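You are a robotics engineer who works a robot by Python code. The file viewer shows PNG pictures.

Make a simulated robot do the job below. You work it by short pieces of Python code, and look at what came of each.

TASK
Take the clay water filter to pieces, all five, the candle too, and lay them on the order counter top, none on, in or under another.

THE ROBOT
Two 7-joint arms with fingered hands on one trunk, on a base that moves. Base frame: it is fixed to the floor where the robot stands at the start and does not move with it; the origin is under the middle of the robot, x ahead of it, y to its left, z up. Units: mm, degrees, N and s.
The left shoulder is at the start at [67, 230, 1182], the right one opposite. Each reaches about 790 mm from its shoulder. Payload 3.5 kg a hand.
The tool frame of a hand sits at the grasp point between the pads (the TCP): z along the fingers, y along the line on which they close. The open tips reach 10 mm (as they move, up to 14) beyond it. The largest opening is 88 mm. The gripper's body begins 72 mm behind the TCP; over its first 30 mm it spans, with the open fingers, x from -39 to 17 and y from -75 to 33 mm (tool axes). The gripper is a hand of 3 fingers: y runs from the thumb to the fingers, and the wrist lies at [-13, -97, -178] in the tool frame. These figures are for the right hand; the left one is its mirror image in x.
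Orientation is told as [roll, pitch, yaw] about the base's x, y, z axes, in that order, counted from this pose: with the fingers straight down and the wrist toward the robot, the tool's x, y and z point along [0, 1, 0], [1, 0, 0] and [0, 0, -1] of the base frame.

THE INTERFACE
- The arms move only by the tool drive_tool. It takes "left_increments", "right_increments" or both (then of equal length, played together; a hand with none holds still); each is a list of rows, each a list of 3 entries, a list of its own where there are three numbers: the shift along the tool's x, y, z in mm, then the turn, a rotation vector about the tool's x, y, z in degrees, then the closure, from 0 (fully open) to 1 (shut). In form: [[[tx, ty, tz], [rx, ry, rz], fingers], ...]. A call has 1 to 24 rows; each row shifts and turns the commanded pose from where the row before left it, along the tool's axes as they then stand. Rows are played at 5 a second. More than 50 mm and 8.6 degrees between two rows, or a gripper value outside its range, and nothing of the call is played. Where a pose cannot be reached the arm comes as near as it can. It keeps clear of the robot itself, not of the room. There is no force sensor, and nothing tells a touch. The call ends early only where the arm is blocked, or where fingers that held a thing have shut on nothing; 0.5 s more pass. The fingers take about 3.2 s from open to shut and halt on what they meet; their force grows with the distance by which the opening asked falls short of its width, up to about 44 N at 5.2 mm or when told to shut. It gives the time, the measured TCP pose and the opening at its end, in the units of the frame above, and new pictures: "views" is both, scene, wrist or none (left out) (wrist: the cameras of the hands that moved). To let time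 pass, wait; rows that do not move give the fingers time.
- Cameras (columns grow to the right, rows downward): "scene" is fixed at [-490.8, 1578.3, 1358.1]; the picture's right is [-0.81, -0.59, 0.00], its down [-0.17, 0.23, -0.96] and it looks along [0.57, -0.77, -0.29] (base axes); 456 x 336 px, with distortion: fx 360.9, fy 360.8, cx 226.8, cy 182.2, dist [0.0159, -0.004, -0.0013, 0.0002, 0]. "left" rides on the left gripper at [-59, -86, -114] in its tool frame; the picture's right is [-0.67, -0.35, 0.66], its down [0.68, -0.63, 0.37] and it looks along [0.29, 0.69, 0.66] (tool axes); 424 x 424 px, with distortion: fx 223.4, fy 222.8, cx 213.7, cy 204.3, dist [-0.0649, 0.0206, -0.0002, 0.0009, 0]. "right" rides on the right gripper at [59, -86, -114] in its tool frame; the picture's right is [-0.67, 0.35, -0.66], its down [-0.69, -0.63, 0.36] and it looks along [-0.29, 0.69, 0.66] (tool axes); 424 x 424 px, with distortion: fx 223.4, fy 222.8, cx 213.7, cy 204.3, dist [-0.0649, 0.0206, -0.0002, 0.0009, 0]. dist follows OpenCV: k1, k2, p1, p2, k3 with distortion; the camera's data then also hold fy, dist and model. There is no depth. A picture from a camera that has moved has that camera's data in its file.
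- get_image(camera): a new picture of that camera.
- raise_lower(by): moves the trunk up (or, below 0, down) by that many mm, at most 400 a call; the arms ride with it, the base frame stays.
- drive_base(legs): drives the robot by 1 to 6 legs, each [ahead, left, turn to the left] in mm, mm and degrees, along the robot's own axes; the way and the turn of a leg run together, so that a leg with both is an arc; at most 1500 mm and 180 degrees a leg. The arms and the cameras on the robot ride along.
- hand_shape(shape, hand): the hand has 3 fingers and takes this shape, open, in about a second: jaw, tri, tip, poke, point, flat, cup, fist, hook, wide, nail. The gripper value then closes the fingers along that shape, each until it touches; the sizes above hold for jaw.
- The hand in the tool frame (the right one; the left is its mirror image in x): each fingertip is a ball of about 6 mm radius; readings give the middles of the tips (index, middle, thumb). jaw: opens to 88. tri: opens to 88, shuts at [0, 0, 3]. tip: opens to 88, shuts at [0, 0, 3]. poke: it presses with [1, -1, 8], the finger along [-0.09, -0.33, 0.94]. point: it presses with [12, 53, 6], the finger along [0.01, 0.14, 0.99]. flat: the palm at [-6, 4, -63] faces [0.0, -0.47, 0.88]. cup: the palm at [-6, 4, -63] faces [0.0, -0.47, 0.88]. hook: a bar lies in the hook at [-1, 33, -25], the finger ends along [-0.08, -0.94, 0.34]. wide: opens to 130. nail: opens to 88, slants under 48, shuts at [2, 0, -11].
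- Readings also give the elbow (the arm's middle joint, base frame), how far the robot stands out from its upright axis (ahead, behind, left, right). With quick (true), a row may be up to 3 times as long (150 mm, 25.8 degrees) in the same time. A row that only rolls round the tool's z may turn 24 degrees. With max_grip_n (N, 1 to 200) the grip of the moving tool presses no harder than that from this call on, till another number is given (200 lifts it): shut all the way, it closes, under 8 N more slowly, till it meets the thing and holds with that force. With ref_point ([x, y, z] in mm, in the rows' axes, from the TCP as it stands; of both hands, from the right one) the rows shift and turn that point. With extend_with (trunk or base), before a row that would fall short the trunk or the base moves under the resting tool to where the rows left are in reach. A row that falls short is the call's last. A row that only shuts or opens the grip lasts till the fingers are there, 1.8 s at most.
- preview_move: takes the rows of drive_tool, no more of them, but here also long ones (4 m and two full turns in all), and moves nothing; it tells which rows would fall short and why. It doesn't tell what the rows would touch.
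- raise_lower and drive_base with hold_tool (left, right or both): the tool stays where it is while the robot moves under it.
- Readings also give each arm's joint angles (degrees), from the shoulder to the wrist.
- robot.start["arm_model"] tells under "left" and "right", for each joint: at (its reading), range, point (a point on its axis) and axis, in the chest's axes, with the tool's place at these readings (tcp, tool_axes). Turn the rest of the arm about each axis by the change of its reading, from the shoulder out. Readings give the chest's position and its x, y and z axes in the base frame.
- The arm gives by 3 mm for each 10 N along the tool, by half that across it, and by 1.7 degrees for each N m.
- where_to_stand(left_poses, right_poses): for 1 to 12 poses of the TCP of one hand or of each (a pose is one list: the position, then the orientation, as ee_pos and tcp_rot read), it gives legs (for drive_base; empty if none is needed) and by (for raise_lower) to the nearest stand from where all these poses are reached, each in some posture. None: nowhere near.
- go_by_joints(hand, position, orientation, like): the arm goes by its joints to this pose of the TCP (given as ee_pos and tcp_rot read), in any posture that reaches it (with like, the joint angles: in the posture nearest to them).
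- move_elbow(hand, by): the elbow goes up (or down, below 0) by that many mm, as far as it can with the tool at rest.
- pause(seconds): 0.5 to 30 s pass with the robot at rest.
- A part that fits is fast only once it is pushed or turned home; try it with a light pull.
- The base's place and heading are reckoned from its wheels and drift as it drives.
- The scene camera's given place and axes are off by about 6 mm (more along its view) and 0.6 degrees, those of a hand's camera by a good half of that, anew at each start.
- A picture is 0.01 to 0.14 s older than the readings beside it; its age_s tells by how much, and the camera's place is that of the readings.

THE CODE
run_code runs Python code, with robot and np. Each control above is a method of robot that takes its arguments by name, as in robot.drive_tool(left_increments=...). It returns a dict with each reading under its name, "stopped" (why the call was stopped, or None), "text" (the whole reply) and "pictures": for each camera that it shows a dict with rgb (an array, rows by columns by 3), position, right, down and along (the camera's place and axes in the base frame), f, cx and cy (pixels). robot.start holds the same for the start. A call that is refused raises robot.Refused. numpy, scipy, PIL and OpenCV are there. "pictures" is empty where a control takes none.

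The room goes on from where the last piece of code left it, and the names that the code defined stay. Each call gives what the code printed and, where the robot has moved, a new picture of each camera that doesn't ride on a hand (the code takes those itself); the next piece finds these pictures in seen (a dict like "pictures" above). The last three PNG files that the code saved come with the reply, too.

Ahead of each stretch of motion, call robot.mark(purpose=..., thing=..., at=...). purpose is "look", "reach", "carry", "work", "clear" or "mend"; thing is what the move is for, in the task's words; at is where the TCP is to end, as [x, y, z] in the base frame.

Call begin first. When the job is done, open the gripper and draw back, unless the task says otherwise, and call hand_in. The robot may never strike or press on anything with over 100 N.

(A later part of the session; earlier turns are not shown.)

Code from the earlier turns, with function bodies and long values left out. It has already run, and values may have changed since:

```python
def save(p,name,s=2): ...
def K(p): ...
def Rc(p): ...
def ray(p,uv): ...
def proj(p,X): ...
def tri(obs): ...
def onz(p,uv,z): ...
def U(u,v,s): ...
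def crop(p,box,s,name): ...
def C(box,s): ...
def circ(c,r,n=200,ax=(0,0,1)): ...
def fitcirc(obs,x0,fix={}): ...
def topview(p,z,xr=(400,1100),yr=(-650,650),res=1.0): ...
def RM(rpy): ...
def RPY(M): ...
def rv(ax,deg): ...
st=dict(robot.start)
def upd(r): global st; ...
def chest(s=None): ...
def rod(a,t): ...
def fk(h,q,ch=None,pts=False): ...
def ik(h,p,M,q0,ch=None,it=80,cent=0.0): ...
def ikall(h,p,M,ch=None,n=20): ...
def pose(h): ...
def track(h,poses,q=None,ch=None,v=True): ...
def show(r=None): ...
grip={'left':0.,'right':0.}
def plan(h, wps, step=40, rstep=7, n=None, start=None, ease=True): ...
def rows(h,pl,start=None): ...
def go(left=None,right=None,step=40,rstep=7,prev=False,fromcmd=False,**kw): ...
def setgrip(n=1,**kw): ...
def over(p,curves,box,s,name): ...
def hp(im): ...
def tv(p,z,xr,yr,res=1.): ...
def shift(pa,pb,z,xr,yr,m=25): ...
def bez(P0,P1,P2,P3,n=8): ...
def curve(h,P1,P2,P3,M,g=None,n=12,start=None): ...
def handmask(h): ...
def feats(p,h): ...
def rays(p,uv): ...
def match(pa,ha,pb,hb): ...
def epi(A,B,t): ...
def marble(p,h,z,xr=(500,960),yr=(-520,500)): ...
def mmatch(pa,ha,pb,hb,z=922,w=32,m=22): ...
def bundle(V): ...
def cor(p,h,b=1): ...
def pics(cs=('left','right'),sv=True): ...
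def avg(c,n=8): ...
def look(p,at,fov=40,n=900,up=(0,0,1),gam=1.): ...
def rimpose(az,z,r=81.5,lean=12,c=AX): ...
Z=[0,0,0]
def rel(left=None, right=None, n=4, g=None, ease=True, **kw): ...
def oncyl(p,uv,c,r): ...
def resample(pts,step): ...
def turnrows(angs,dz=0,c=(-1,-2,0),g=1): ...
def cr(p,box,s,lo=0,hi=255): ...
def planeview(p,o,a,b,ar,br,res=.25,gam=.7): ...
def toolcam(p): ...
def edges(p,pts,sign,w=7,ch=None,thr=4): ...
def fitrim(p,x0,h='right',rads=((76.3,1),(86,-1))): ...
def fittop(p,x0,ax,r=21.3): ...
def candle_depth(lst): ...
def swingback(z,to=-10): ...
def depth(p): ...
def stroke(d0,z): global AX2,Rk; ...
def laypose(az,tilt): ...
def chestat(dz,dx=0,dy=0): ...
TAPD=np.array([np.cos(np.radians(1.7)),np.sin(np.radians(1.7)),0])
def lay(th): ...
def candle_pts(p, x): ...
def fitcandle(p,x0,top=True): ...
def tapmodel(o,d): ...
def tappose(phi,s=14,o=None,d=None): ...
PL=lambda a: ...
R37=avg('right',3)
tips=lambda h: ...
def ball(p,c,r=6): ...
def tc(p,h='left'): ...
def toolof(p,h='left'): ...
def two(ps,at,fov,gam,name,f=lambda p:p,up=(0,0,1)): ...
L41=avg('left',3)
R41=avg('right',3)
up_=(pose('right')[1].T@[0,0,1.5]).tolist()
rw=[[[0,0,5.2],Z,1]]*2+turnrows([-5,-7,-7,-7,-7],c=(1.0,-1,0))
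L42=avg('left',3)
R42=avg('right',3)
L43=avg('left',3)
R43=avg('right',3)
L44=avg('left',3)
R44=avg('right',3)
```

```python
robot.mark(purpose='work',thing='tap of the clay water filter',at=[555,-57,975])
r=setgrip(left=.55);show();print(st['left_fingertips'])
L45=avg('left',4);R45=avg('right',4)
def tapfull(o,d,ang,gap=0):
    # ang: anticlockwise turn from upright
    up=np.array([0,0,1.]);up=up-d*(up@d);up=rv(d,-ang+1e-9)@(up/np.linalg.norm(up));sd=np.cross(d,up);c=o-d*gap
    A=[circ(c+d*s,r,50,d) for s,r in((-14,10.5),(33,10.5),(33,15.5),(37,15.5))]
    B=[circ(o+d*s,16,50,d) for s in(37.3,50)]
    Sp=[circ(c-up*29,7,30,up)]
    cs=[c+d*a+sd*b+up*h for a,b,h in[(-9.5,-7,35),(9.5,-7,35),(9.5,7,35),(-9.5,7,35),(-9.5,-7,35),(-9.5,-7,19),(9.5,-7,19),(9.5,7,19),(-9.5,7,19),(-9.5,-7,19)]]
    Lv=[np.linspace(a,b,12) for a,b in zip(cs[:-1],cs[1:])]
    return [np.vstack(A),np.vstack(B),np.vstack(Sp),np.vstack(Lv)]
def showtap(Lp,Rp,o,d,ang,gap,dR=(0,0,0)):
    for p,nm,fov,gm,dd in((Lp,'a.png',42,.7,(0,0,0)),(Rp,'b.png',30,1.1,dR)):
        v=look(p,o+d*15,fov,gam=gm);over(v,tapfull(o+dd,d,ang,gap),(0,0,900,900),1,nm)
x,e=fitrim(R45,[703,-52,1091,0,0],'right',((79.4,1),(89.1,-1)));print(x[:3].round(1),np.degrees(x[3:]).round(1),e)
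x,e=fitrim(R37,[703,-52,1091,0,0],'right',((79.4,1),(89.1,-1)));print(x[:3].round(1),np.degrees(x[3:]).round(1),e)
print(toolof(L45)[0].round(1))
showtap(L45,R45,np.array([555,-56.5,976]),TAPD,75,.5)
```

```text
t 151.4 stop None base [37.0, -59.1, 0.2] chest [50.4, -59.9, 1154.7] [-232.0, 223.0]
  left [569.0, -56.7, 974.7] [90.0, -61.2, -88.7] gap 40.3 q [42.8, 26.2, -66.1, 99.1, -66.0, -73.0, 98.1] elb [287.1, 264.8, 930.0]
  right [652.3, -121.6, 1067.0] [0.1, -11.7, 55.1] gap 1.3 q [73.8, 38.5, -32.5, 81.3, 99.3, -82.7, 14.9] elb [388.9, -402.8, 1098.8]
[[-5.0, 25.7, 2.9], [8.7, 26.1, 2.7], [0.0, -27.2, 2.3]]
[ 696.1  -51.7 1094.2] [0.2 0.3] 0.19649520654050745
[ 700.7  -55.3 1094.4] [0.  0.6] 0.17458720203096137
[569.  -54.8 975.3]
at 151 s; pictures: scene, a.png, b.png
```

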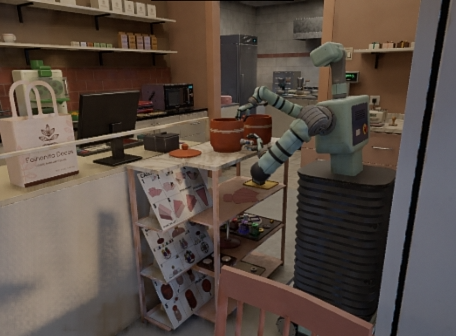

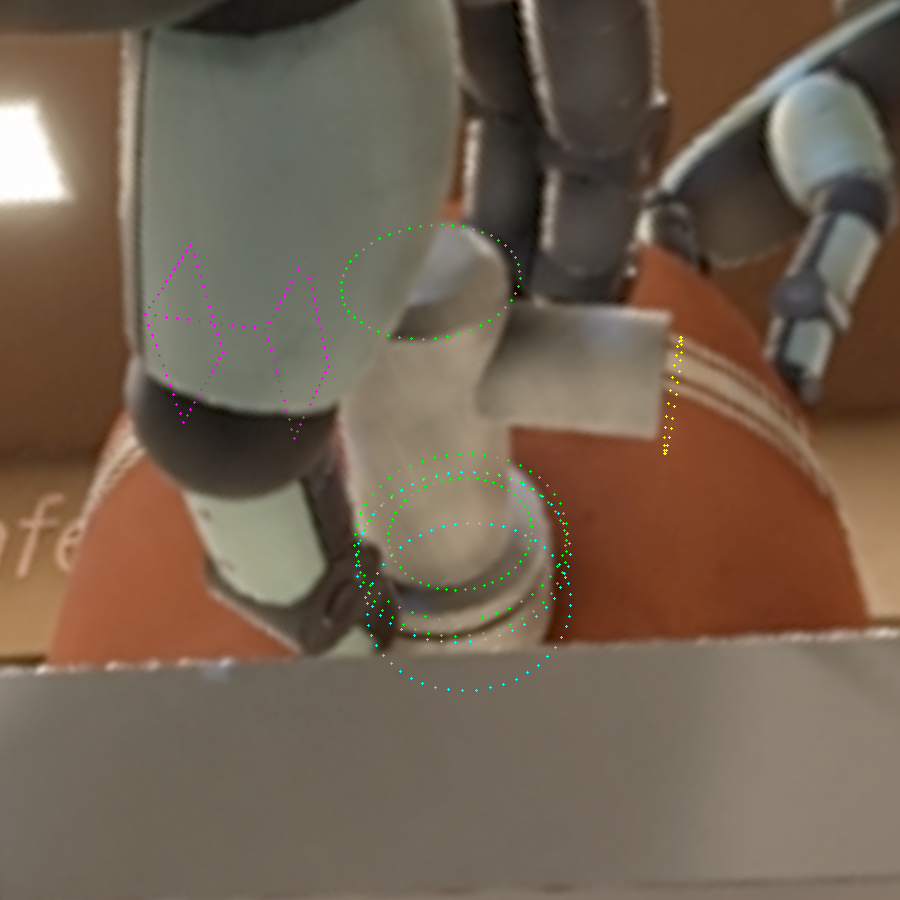

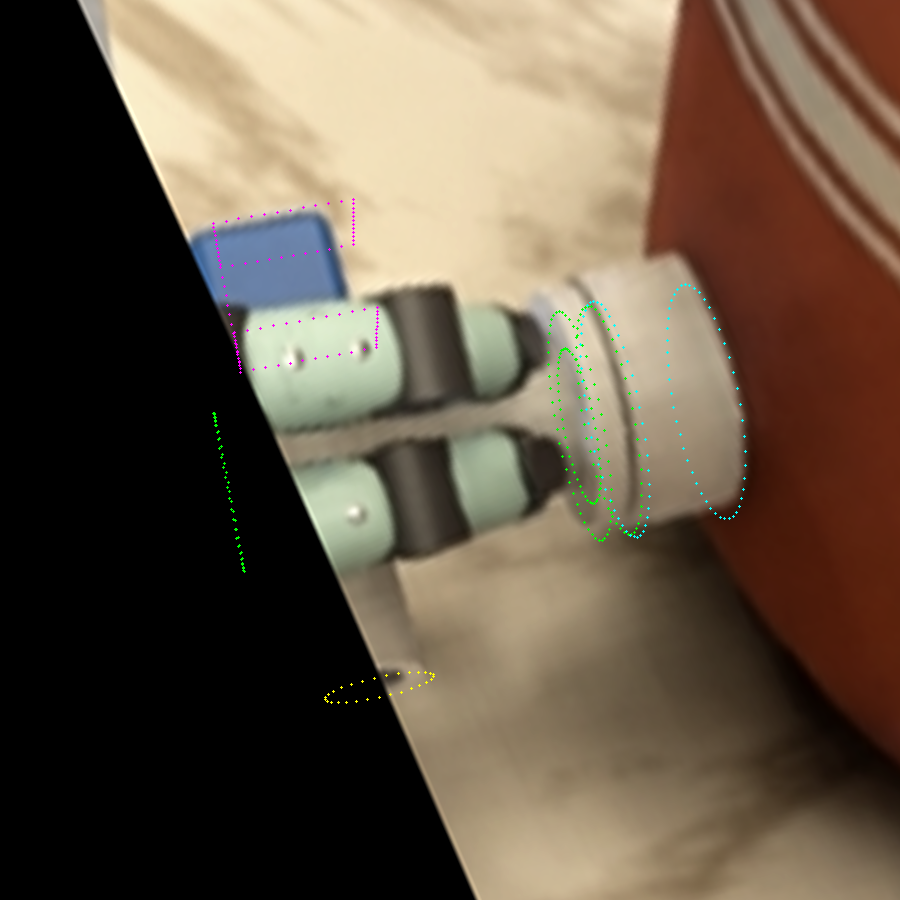

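```python
TAPO=np.array([553.5,-54.8,976]);TAPD=np.array([np.cos(np.radians(2)),np.sin(np.radians(2)),0])
def phinow():
    y=pose('left')[1][:,1];f=np.degrees(np.arctan2(y@np.cross(TAPD,[0,0,1]),y[2]));return f+360 if f<-90 else f
def tapswing(to,back,g=.6,side=(0,0),prev=False):
    tot=to-phinow();n=int(np.ceil((tot-18)/18))
    rw=[[[side[0],side[1],-back*.55],[0,0,2],g],[[0,0,-back*.45],[0,0,8],g]]+[[Z,[0,0,(tot-18)/n],g]]*n+[[Z,[0,0,8],g]]
    t=robot.preview_move(left_increments=rw+[[[0,0,23],Z,g]])['text']
    if prev or not t.startswith('every'):print(t);return None
    r=upd(robot.drive_tool(left_increments=rw));grip['left']=g
    if r['stopped']:print('STOPPED',r['stopped'])
    return r
print(phinow())
r=tapswing(192,41);show();print(phinow())
L46=avg('left',4);R46=avg('right',4);print(toolof(L46)[0].round(1))
showtap(L46,R46,TAPO,TAPD,78,.5);save(L46,'c.png')
```

```text
28.79819479415942
t 154.8 stop None base [37.0, -59.1, 0.2] chest [52.6, -59.5, 1155.5] [-232.0, 223.0]
  left [527.2, -58.7, 975.5] [-90.9, 77.8, 90.6] gap 35.6 q [101.2, 22.7, -96.8, 112.8, 82.7, -122.4, -25.4] elb [409.5, 156.5, 1183.9]
  right [652.6, -122.0, 1067.0] [0.1, -11.7, 55.1] gap 1.1 q [73.9, 38.6, -32.4, 81.4, 99.3, -82.7, 15.0] elb [388.9, -402.8, 1098.8]
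192.19646721278005
[526.6 -59.1 975.4]
at 155 s; pictures: scene, a.png, b.png, c.png
```

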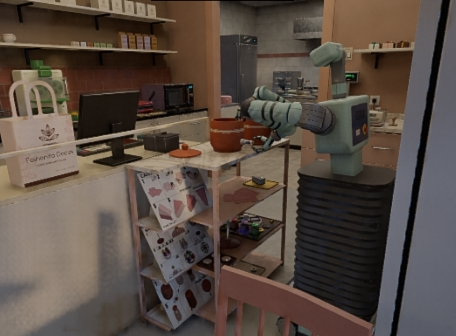

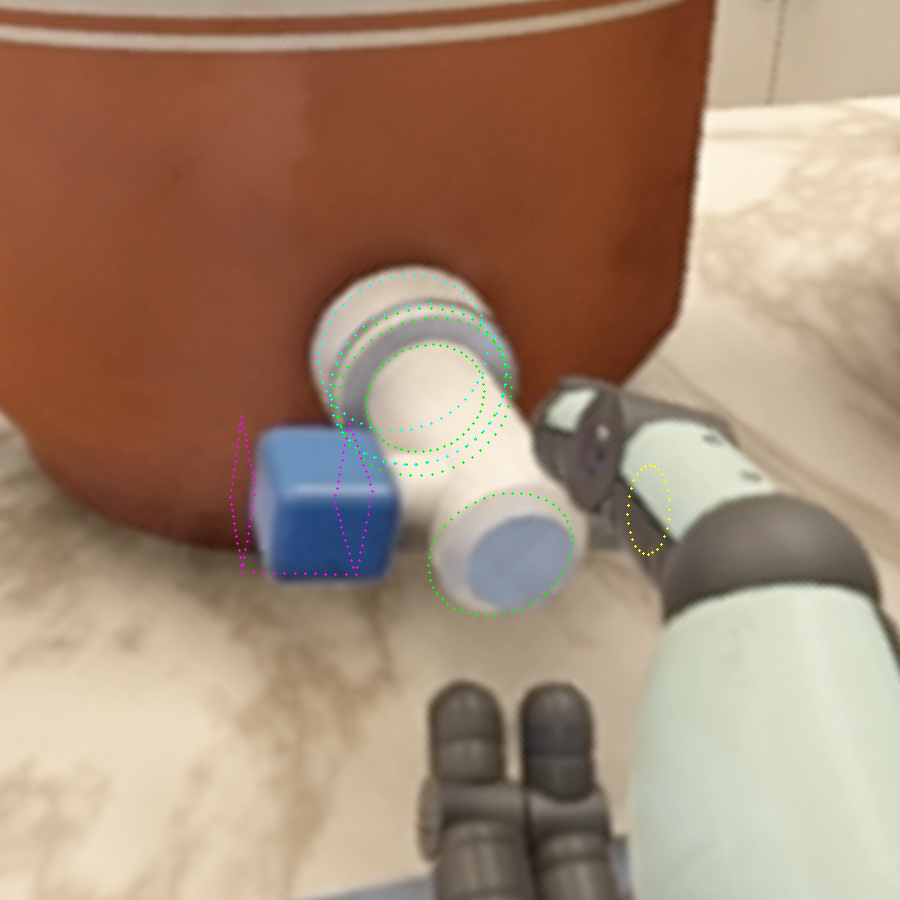

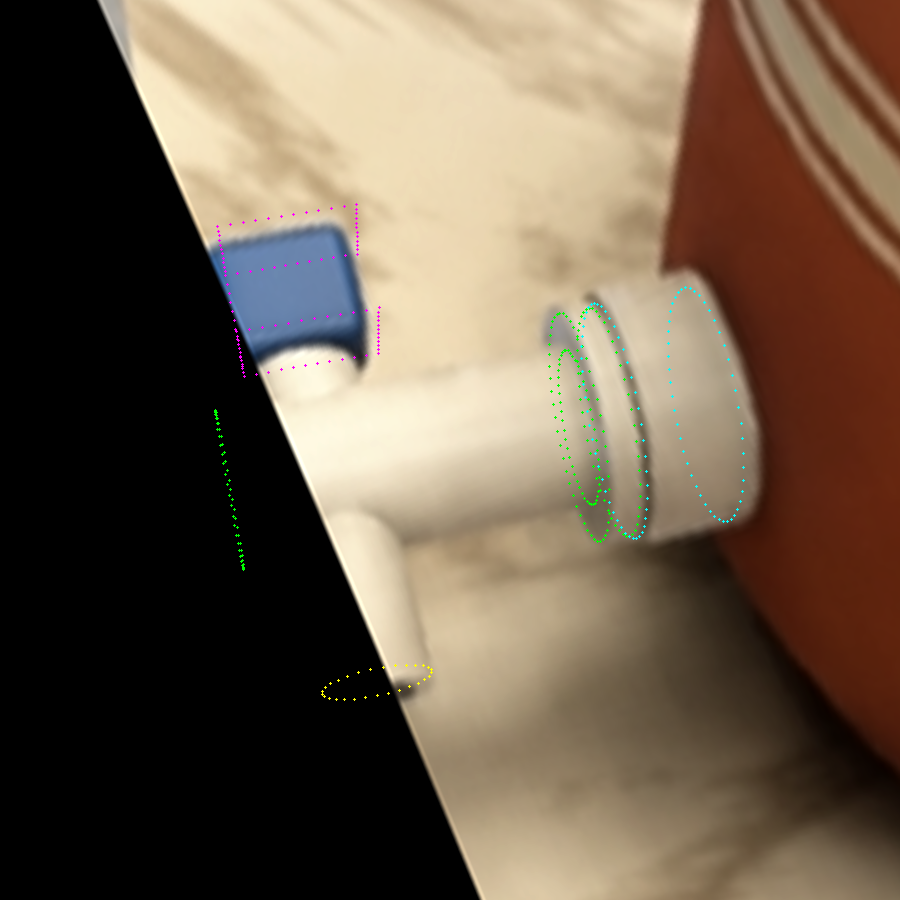

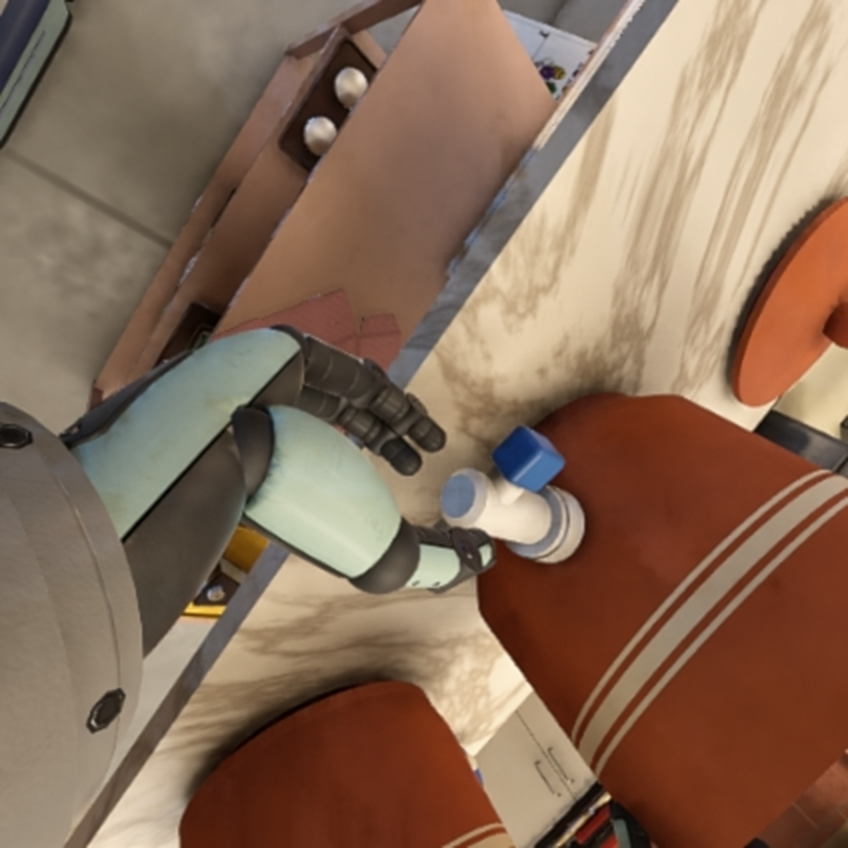

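```python
def tapgrip(Lp,o,s=-2,F=15):
    t,M=toolof(Lp);c=M.T@(o+TAPD*s-t)-[1.3,-1.5,0];print('shift',c.round(1))
    assert abs(c[:2]).max()<8 and 15<c[2]<32
    rw=[[[c[0],c[1],c[2]*.35],Z,.6],[[0,0,c[2]*.45],Z,.62],[[0,0,c[2]*.2],Z,.64],[Z,Z,1]]
    r=upd(robot.drive_tool(left_increments=rw,max_grip_n=F));grip['left']=1;print(st['left_ee_pos'],st['left_finger_gap'],st['left_fingertips'],r['stopped']);return r
r=tapgrip(L46,TAPO+[-.5,-.4,.3])
r=upd(robot.drive_tool(left_increments=turnrows([-4]+[-8.4]*10+[-4],dz=-2.5,c=(1.3,-1.5,0))));show();print(st['left_fingertips'],phinow())
L47=avg('left',4);R47=avg('right',4);print(toolof(L47)[0].round(1))
two((R46,R47),[580,-56,977],30,1.1,'a.png');two((L46,L47),[0,0,10],40,.7,'b.png',tc,(1,0,0))
```

```text
shift [-4.6  1.4 24.5]
[552.5, -52.7, 973.8] 14.6 [[-5.0, 8.7, 3.1], [8.2, 11.1, 2.5], [-0.9, -16.7, 1.8]] None
t 160.2 stop None base [37.0, -59.1, 0.2] chest [53.0, -60.1, 1155.1] [-232.0, 223.0]
  left [552.1, -54.7, 973.4] [90.0, 10.5, -88.3] gap 13.9 q [63.0, 43.2, -77.0, 121.9, -6.0, -65.7, 10.4] elb [347.9, 319.2, 1038.5]
  right [654.5, -121.0, 1068.1] [0.2, -11.6, 55.1] gap 1.0 q [73.9, 38.6, -32.5, 81.6, 99.3, -82.7, 15.2] elb [388.8, -402.4, 1100.4]
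[[-3.5, 11.3, 3.2], [10.8, 11.8, 4.2], [-0.9, -15.1, 2.4]] 100.50014073230824
[552.1 -54.1 972.7]
at 160 s; pictures: scene, a.png, b.png
```

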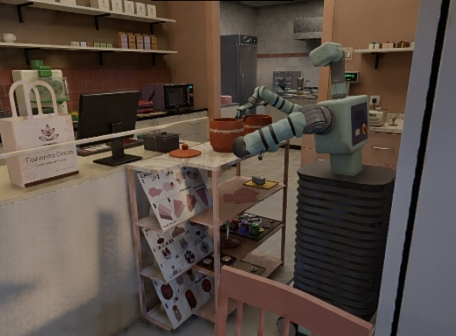

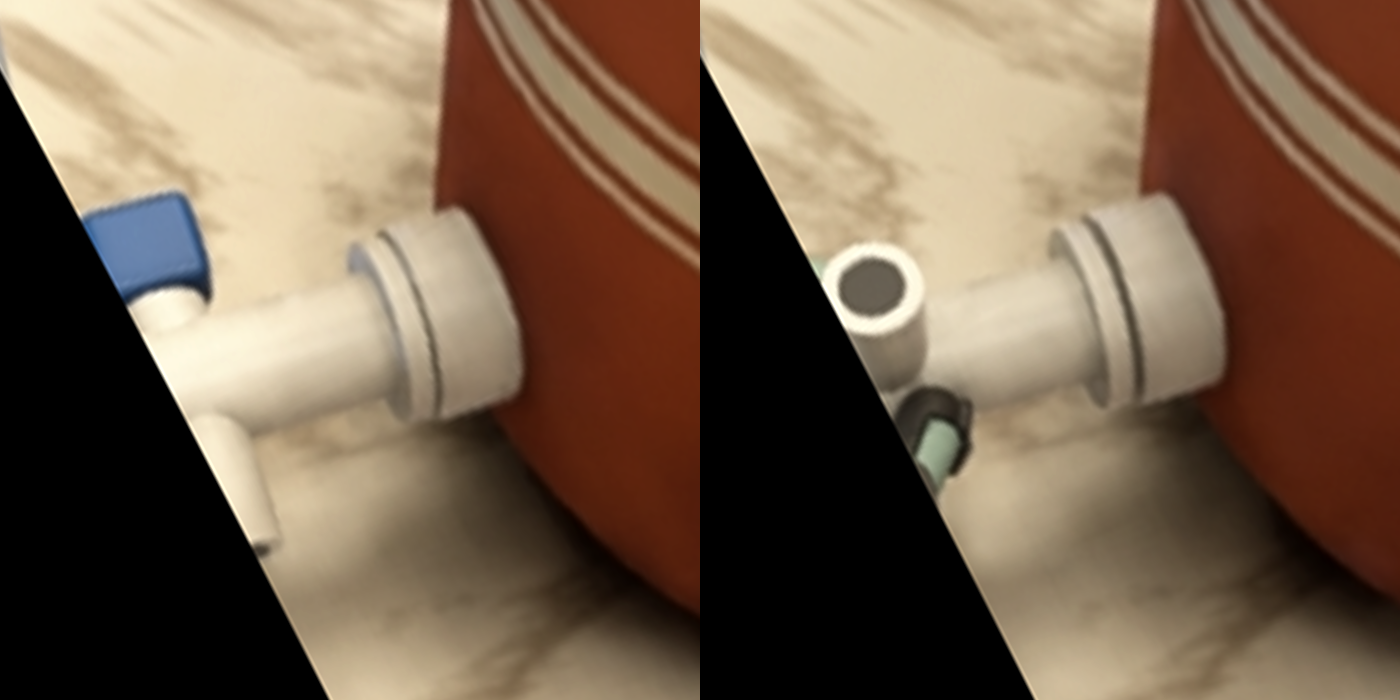

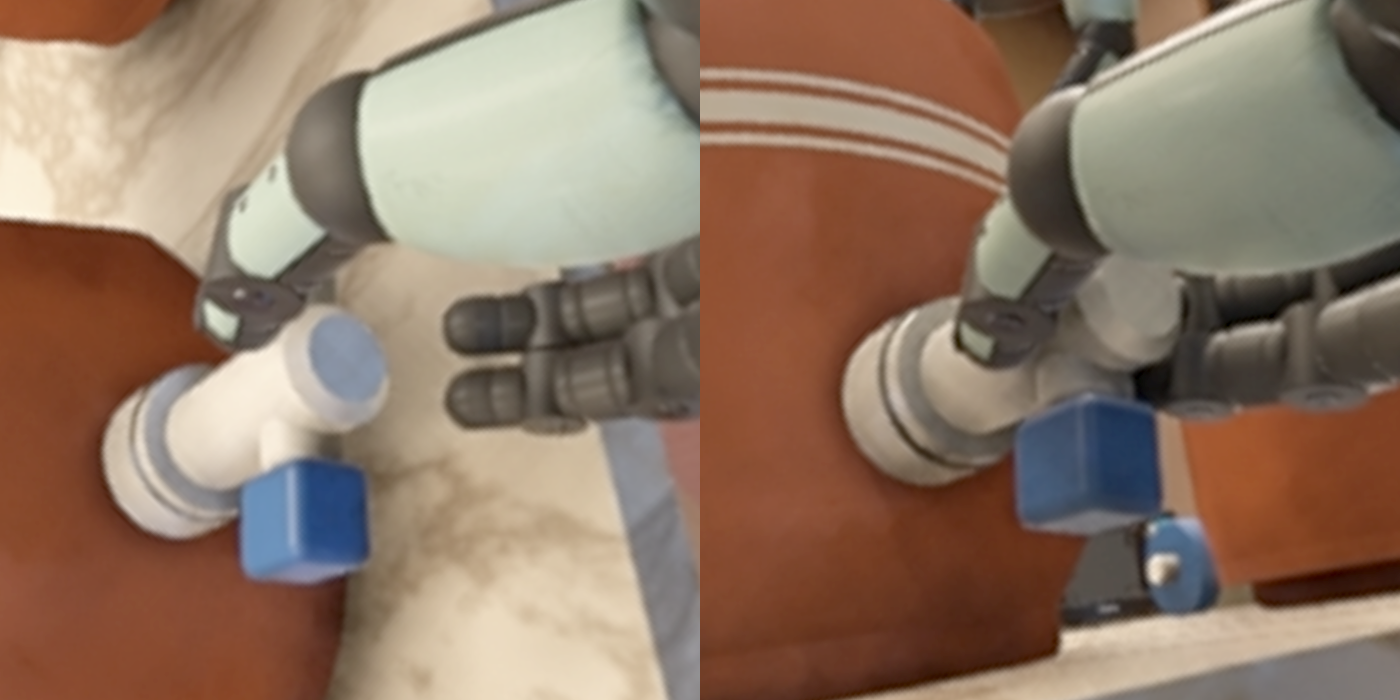

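```python
def tapturn(to,dz):
    tot=phinow()-to;n=int(np.ceil((tot-8)/8.5));rw=turnrows([-4]+[-(tot-8)/n]*n+[-4],dz=dz,c=(1.5,-1.3,0))
    r=upd(robot.drive_tool(left_increments=rw));show();print(st['left_fingertips'],phinow());return r
def tapview():
    global Lk,Rk,Lp,Rp
    Lp,Rp=Lk,Rk;Lk=avg('left',4);Rk=avg('right',4);print(toolof(Lk)[0].round(1))
    two((Rp,Rk),[580,-56,977],30,1.1,'a.png');two((Lp,Lk),[0,0,10],40,.7,'b.png',tc,(1,0,0))
Lk,Rk=L47,R47
r=tapturn(5,-1.5);tapview()
```

```text
t 163.3 stop None base [37.0, -59.1, 0.2] chest [52.9, -58.8, 1154.8] [-232.0, 223.0]
  left [551.5, -56.8, 976.7] [92.2, -85.0, -90.9] gap 13.1 q [30.7, 13.2, -54.8, 94.4, -82.1, -75.1, 119.0] elb [230.3, 209.2, 883.8]
  right [654.0, -120.6, 1068.1] [0.1, -11.7, 55.0] gap 1.1 q [73.8, 38.5, -32.5, 81.4, 99.2, -82.6, 15.1] elb [389.1, -404.2, 1099.2]
[[-6.1, 9.4, 3.3], [9.1, 12.3, 4.2], [0.7, -16.4, 1.9]] 4.993629183337
[550.7 -55.5 976.3]
at 163 s; pictures: scene, a.png, b.png
```

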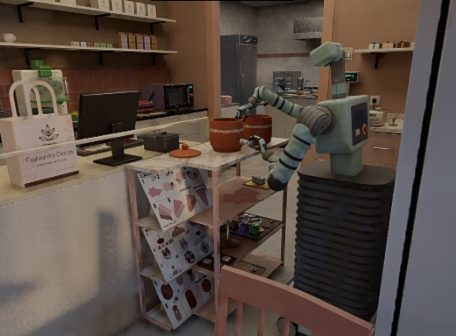

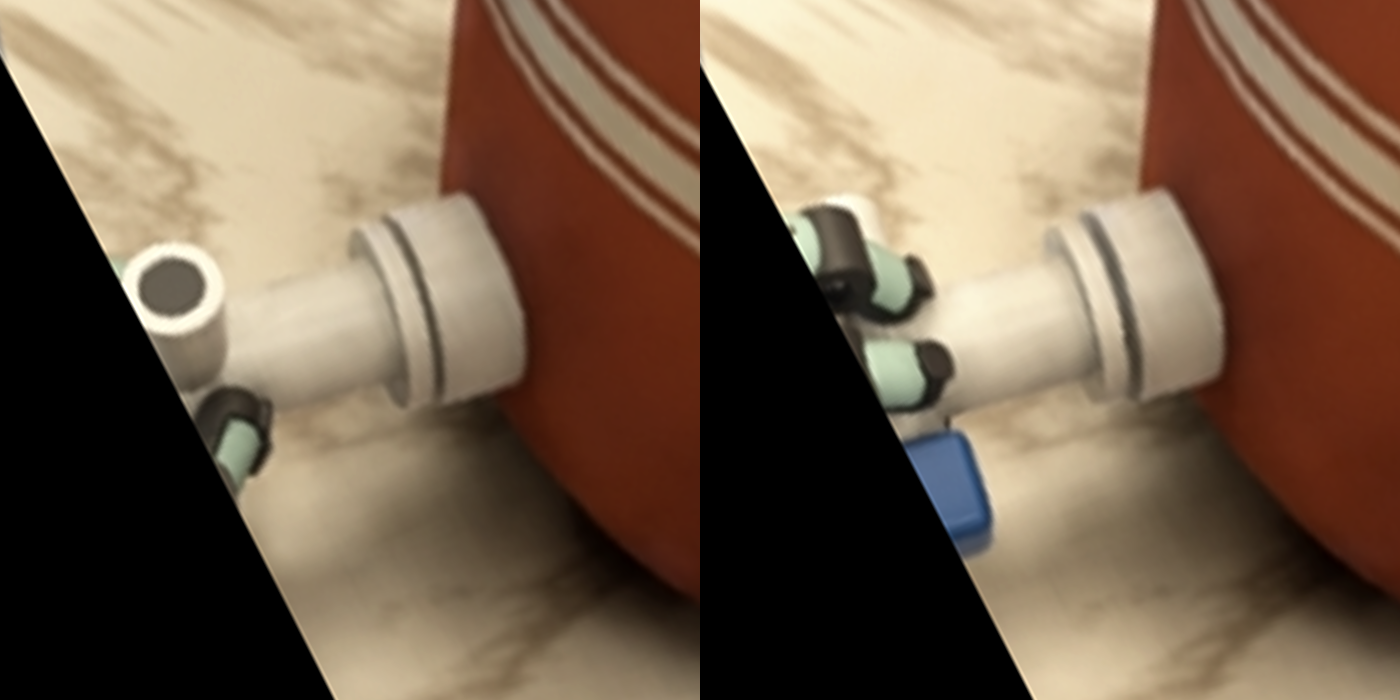

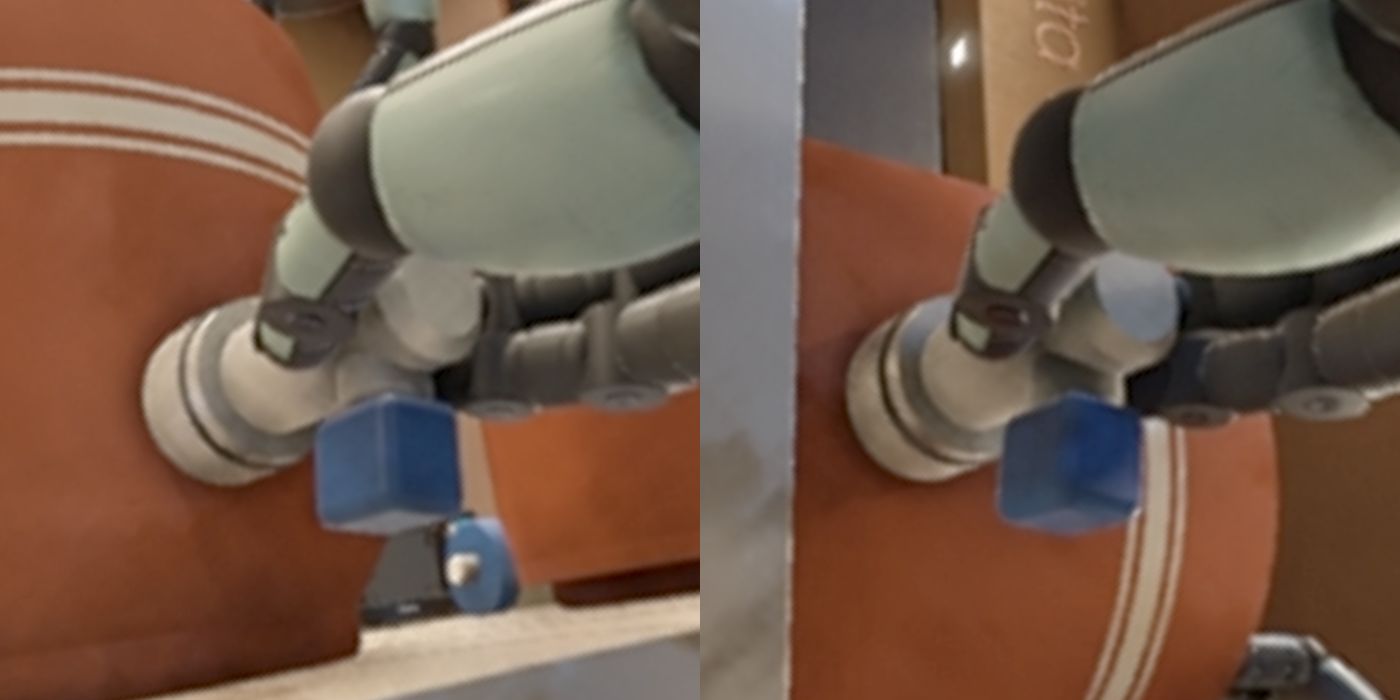

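```python
def tapre(ang,gap,to):
    global Lk,Rk
    r=setgrip(left=.6);Lq=pics(['left'],False)[0];t,M=toolof(Lq);t=(t+pose('left')[0])/2;c=M.T@(TAPO-TAPD*(gap+26)-t);print('open',t.round(1),c.round(1))
    r=tapswing(to,-c[2],side=np.clip(c[:2]+[1.3,-1.5],-4,4).tolist());show();print(phinow())
    Lk=avg('left',4);Rk=avg('right',4);print(toolof(Lk)[0].round(1));showtap(Lk,Rk,TAPO,TAPD,ang,gap)
TAPO=np.array([553.8,-54.5,976])
tapre(257,2,193)
```

```text
open [548.5 -55.2 977.2] [  0.3  -1.2 -22.7]
t 168.6 stop None base [37.0, -59.1, 0.2] chest [51.9, -58.3, 1154.0] [-232.0, 223.0]
  left [526.1, -54.1, 974.4] [-90.7, 76.9, 90.7] gap 35.0 q [91.1, 23.4, -88.0, 113.5, 82.7, -134.9, -27.0] elb [410.4, 177.7, 1136.2]
  right [654.3, -120.9, 1068.1] [0.0, -11.7, 55.0] gap 1.1 q [73.9, 38.6, -32.5, 81.4, 99.2, -82.7, 15.1] elb [389.1, -404.2, 1099.2]
193.09674442536175
[525.7 -54.5 975.3]
at 169 s; pictures: scene, a.png, b.png
```

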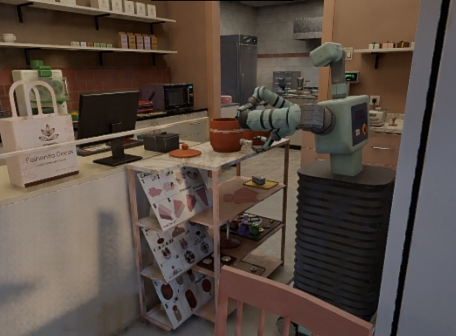

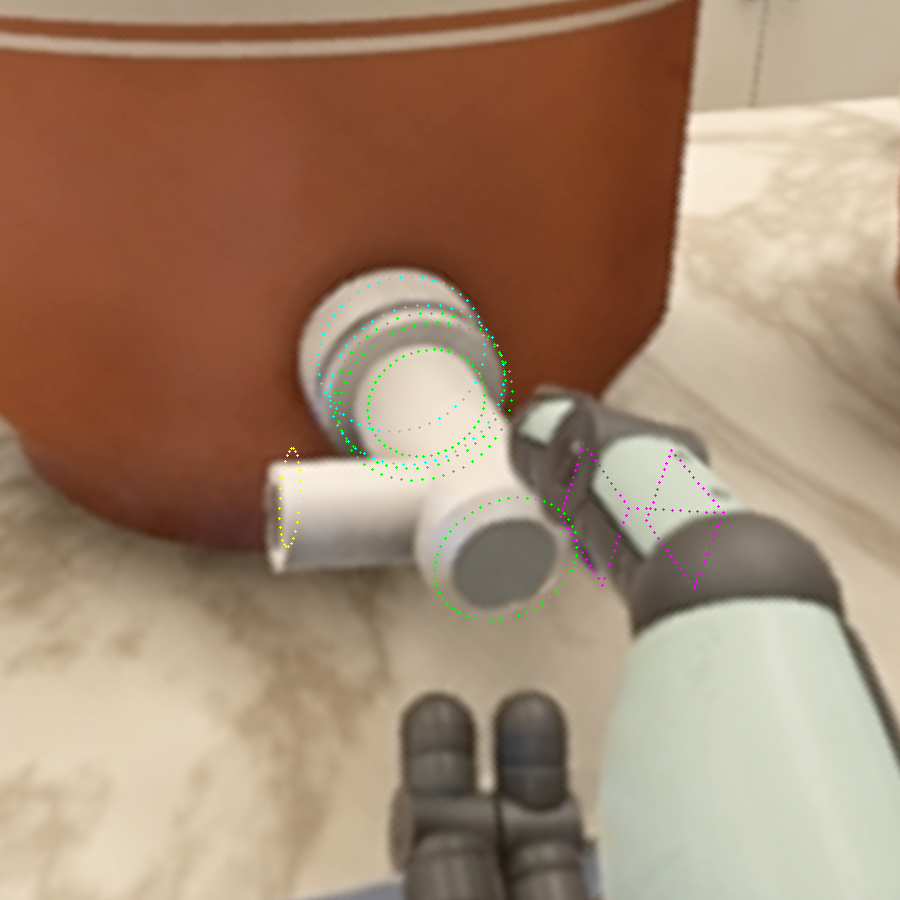

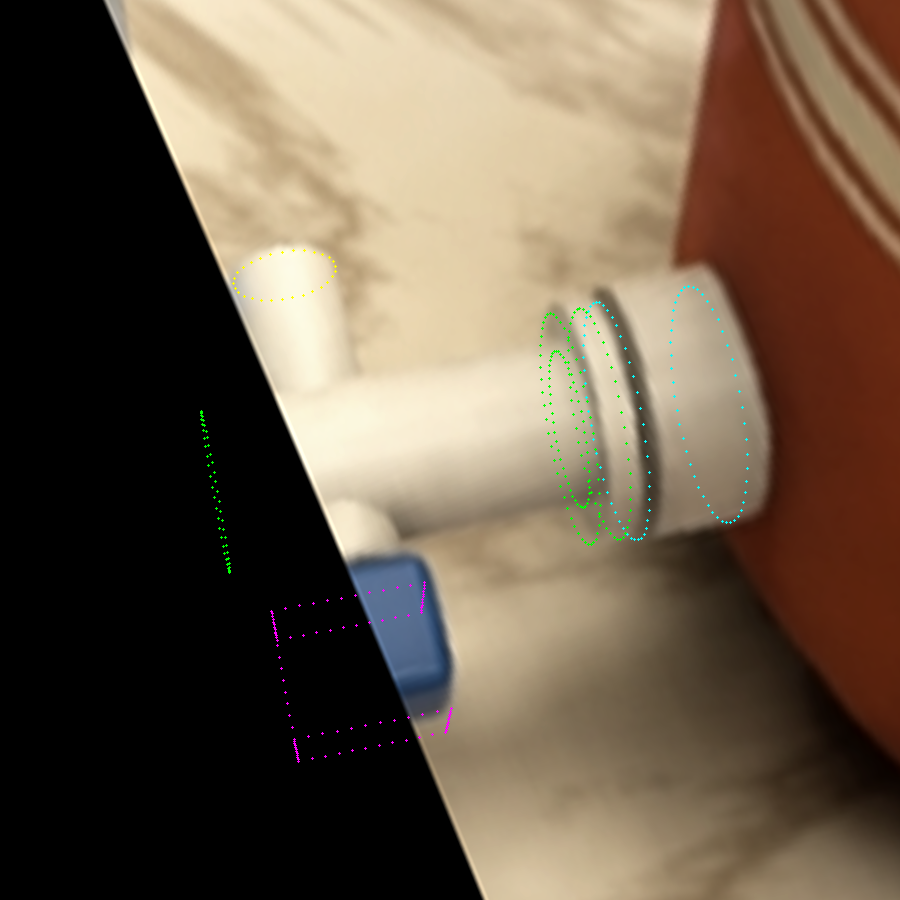

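```python
TAPO=np.array([554.4,-52.9,975.8])
r=tapgrip(Lk,TAPO-TAPD*2)
r=tapturn(72,-3.5);tapview()
```

```text
shift [-2.1  1.3 24.7]
[550.2, -51.6, 974.0] 12.3 [[-4.9, 9.4, 2.8], [9.1, 10.8, 3.7], [0.2, -17.1, 2.5]] None
t 175.1 stop None base [37.0, -59.1, 0.2] chest [52.4, -58.7, 1153.9] [-232.0, 223.0]
  left [548.9, -57.3, 972.4] [90.1, -18.1, -88.8] gap 12.4 q [38.8, 33.8, -58.5, 116.2, -41.2, -46.1, 26.7] elb [272.1, 304.1, 937.5]
  right [654.5, -121.1, 1068.1] [0.1, -11.7, 55.0] gap 1.4 q [73.9, 38.6, -32.5, 81.4, 99.2, -82.7, 15.1] elb [389.1, -404.2, 1099.2]
[[-3.7, 9.4, 3.6], [10.4, 10.5, 4.4], [-0.8, -15.8, 2.3]] 71.89835059937921
[549.  -55.5 976. ]
at 175 s; pictures: scene, a.png, b.png
```

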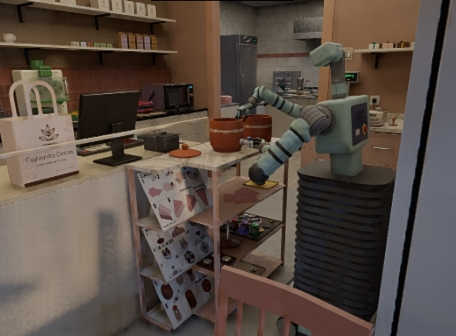

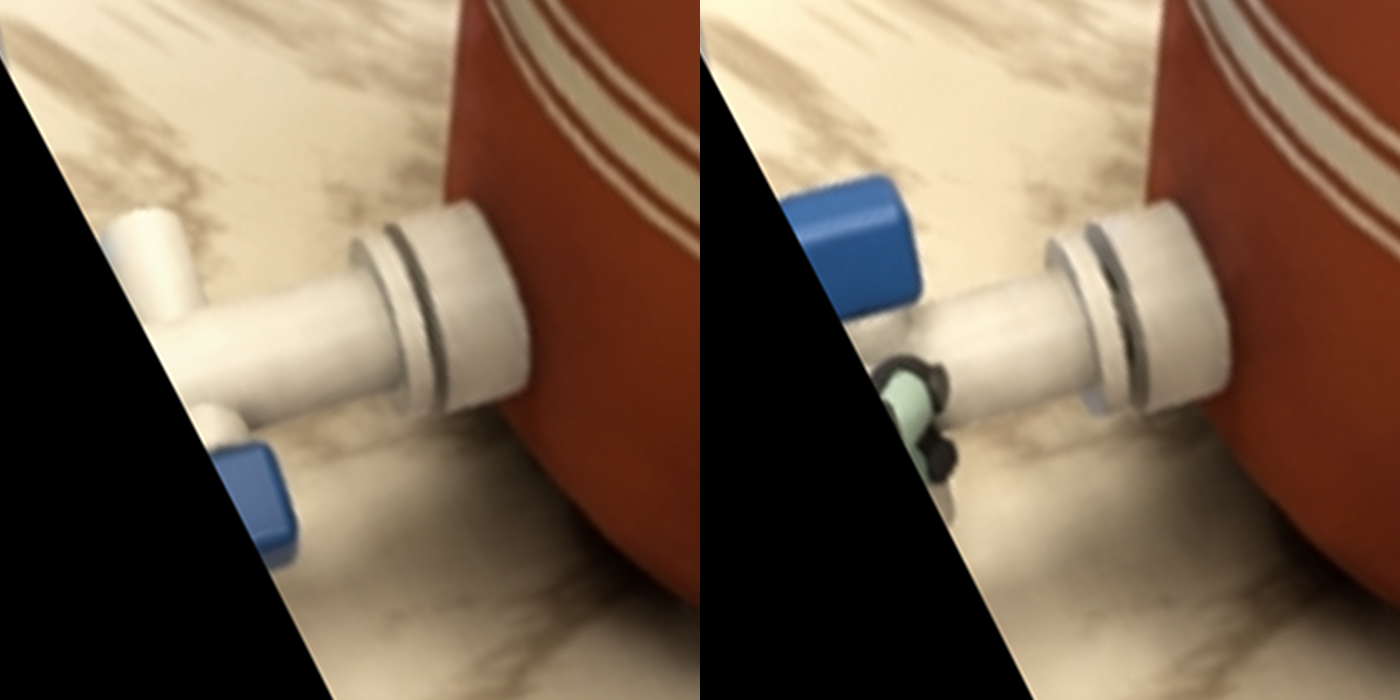

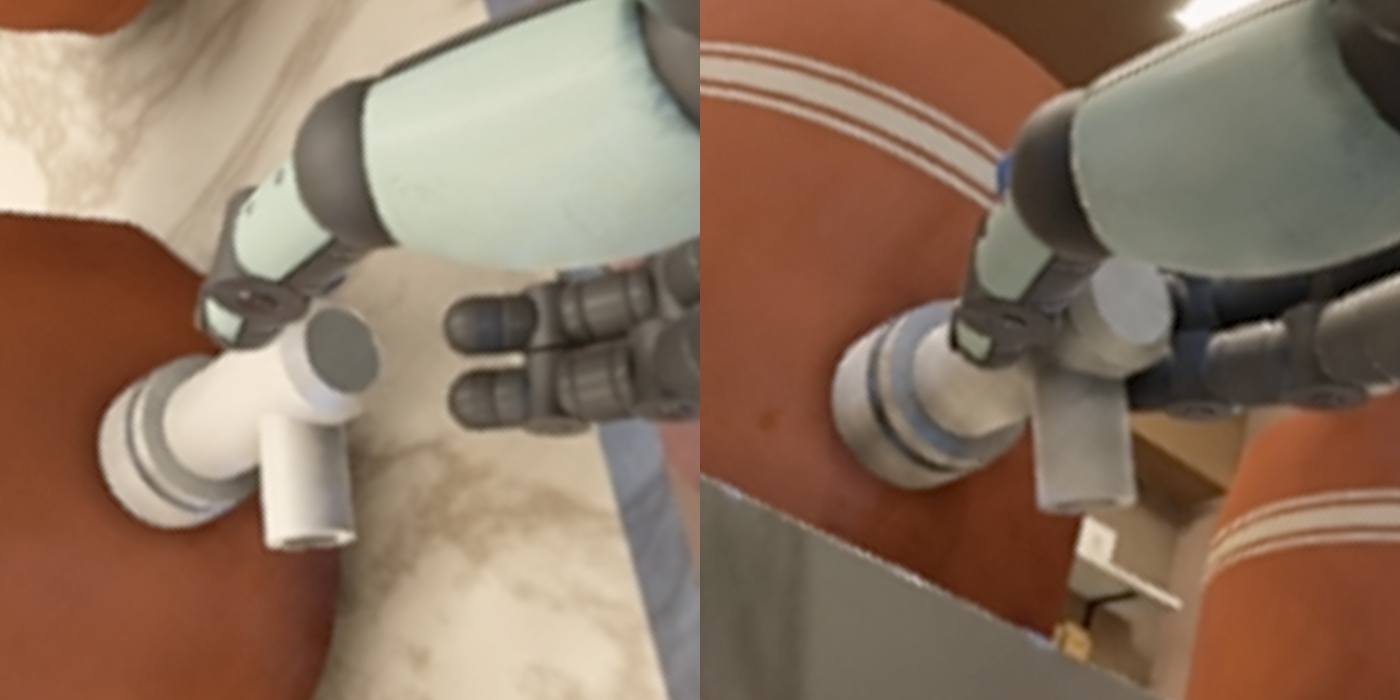

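```python
r=tapturn(7,-1.5);tapview()
```

```text
t 177.3 stop None base [37.0, -59.1, 0.2] chest [53.4, -59.7, 1154.2] [-232.0, 223.0]
  left [549.5, -56.5, 976.8] [93.9, -82.8, -92.3] gap 12.3 q [25.2, 9.4, -48.8, 95.2, -93.0, -65.4, 116.0] elb [203.9, 197.5, 866.0]
  right [654.5, -121.1, 1068.0] [0.1, -11.7, 55.0] gap 1.4 q [74.0, 38.6, -32.5, 81.4, 99.2, -82.7, 15.2] elb [390.8, -402.2, 1099.1]
[[-3.7, 9.4, 3.6], [10.4, 10.5, 4.4], [-0.8, -15.8, 2.3]] 7.179944765400349
[547.1 -56.1 977.2]
at 177 s; pictures: scene, a.png, b.png
```

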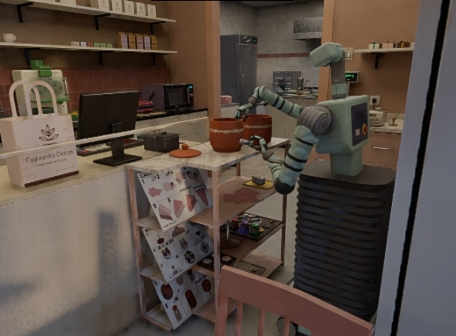

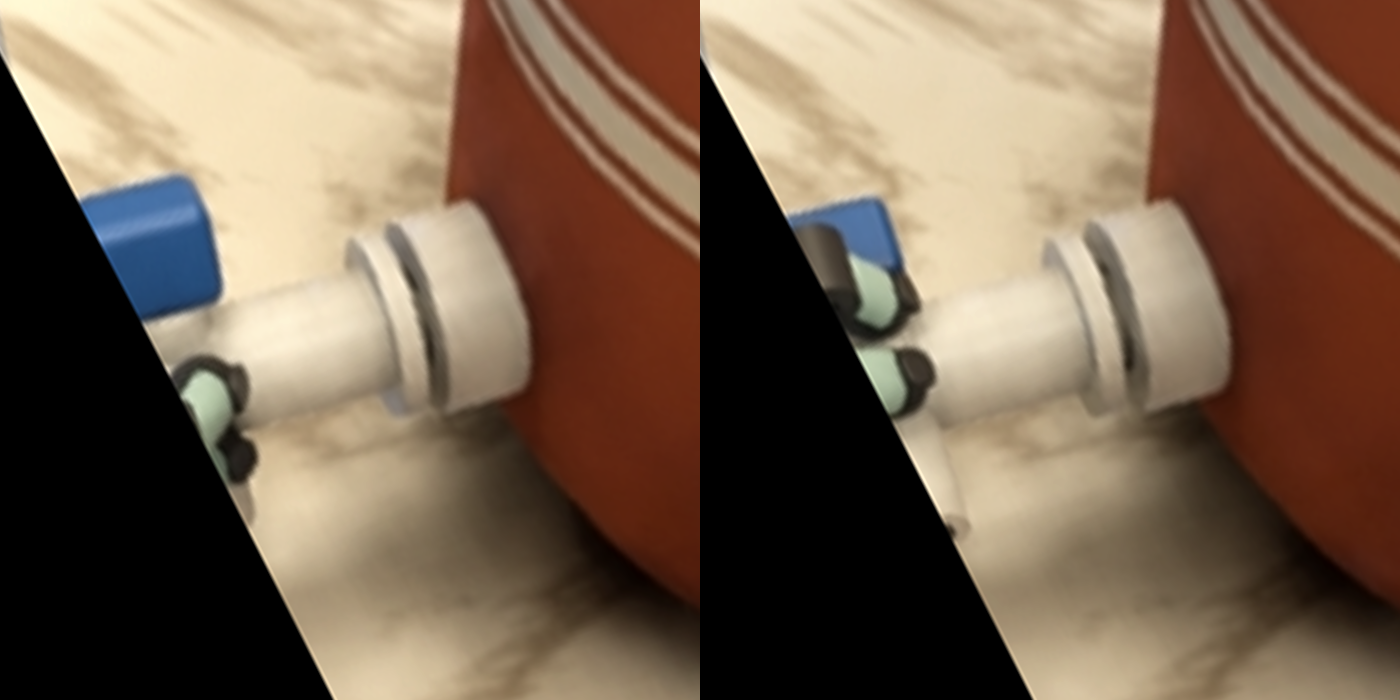

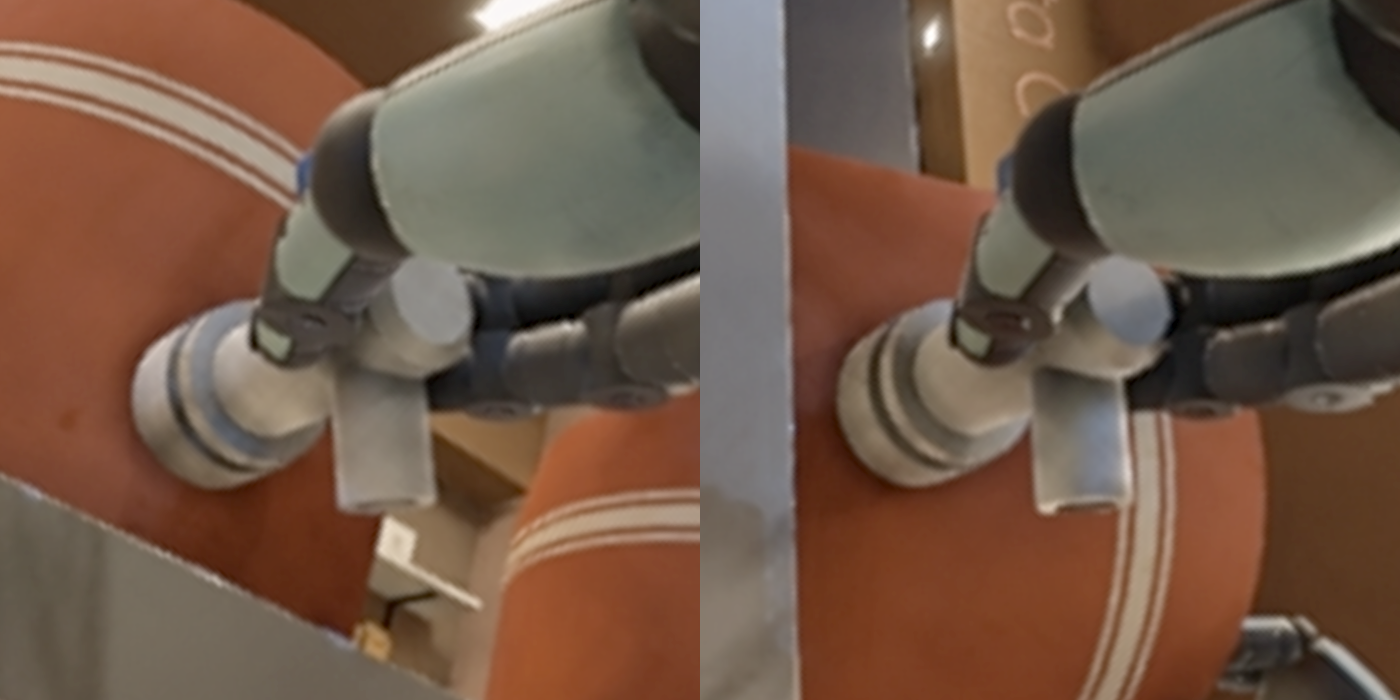

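```python
TAPO=np.array([554.4,-54,975.8])
tapre(445,3.5,190)
```

```text
open [545.  -54.9 975.3] [  0.5   0.5 -20.1]
t 182.3 stop None base [37.0, -59.1, 0.2] chest [52.0, -59.4, 1155.4] [-232.0, 223.0]
  left [525.0, -54.1, 974.2] [-92.2, 80.1, 89.1] gap 35.9 q [78.9, 23.1, -77.9, 114.8, 76.2, -142.3, -31.5] elb [400.7, 192.2, 1076.0]
  right [654.6, -121.1, 1068.1] [0.1, -11.7, 55.0] gap 1.4 q [73.8, 38.5, -32.4, 81.3, 99.3, -82.7, 14.9] elb [387.3, -397.8, 1101.0]
189.88757200972117
[526.1 -53.7 974.5]
at 182 s; pictures: scene, a.png, b.png
```

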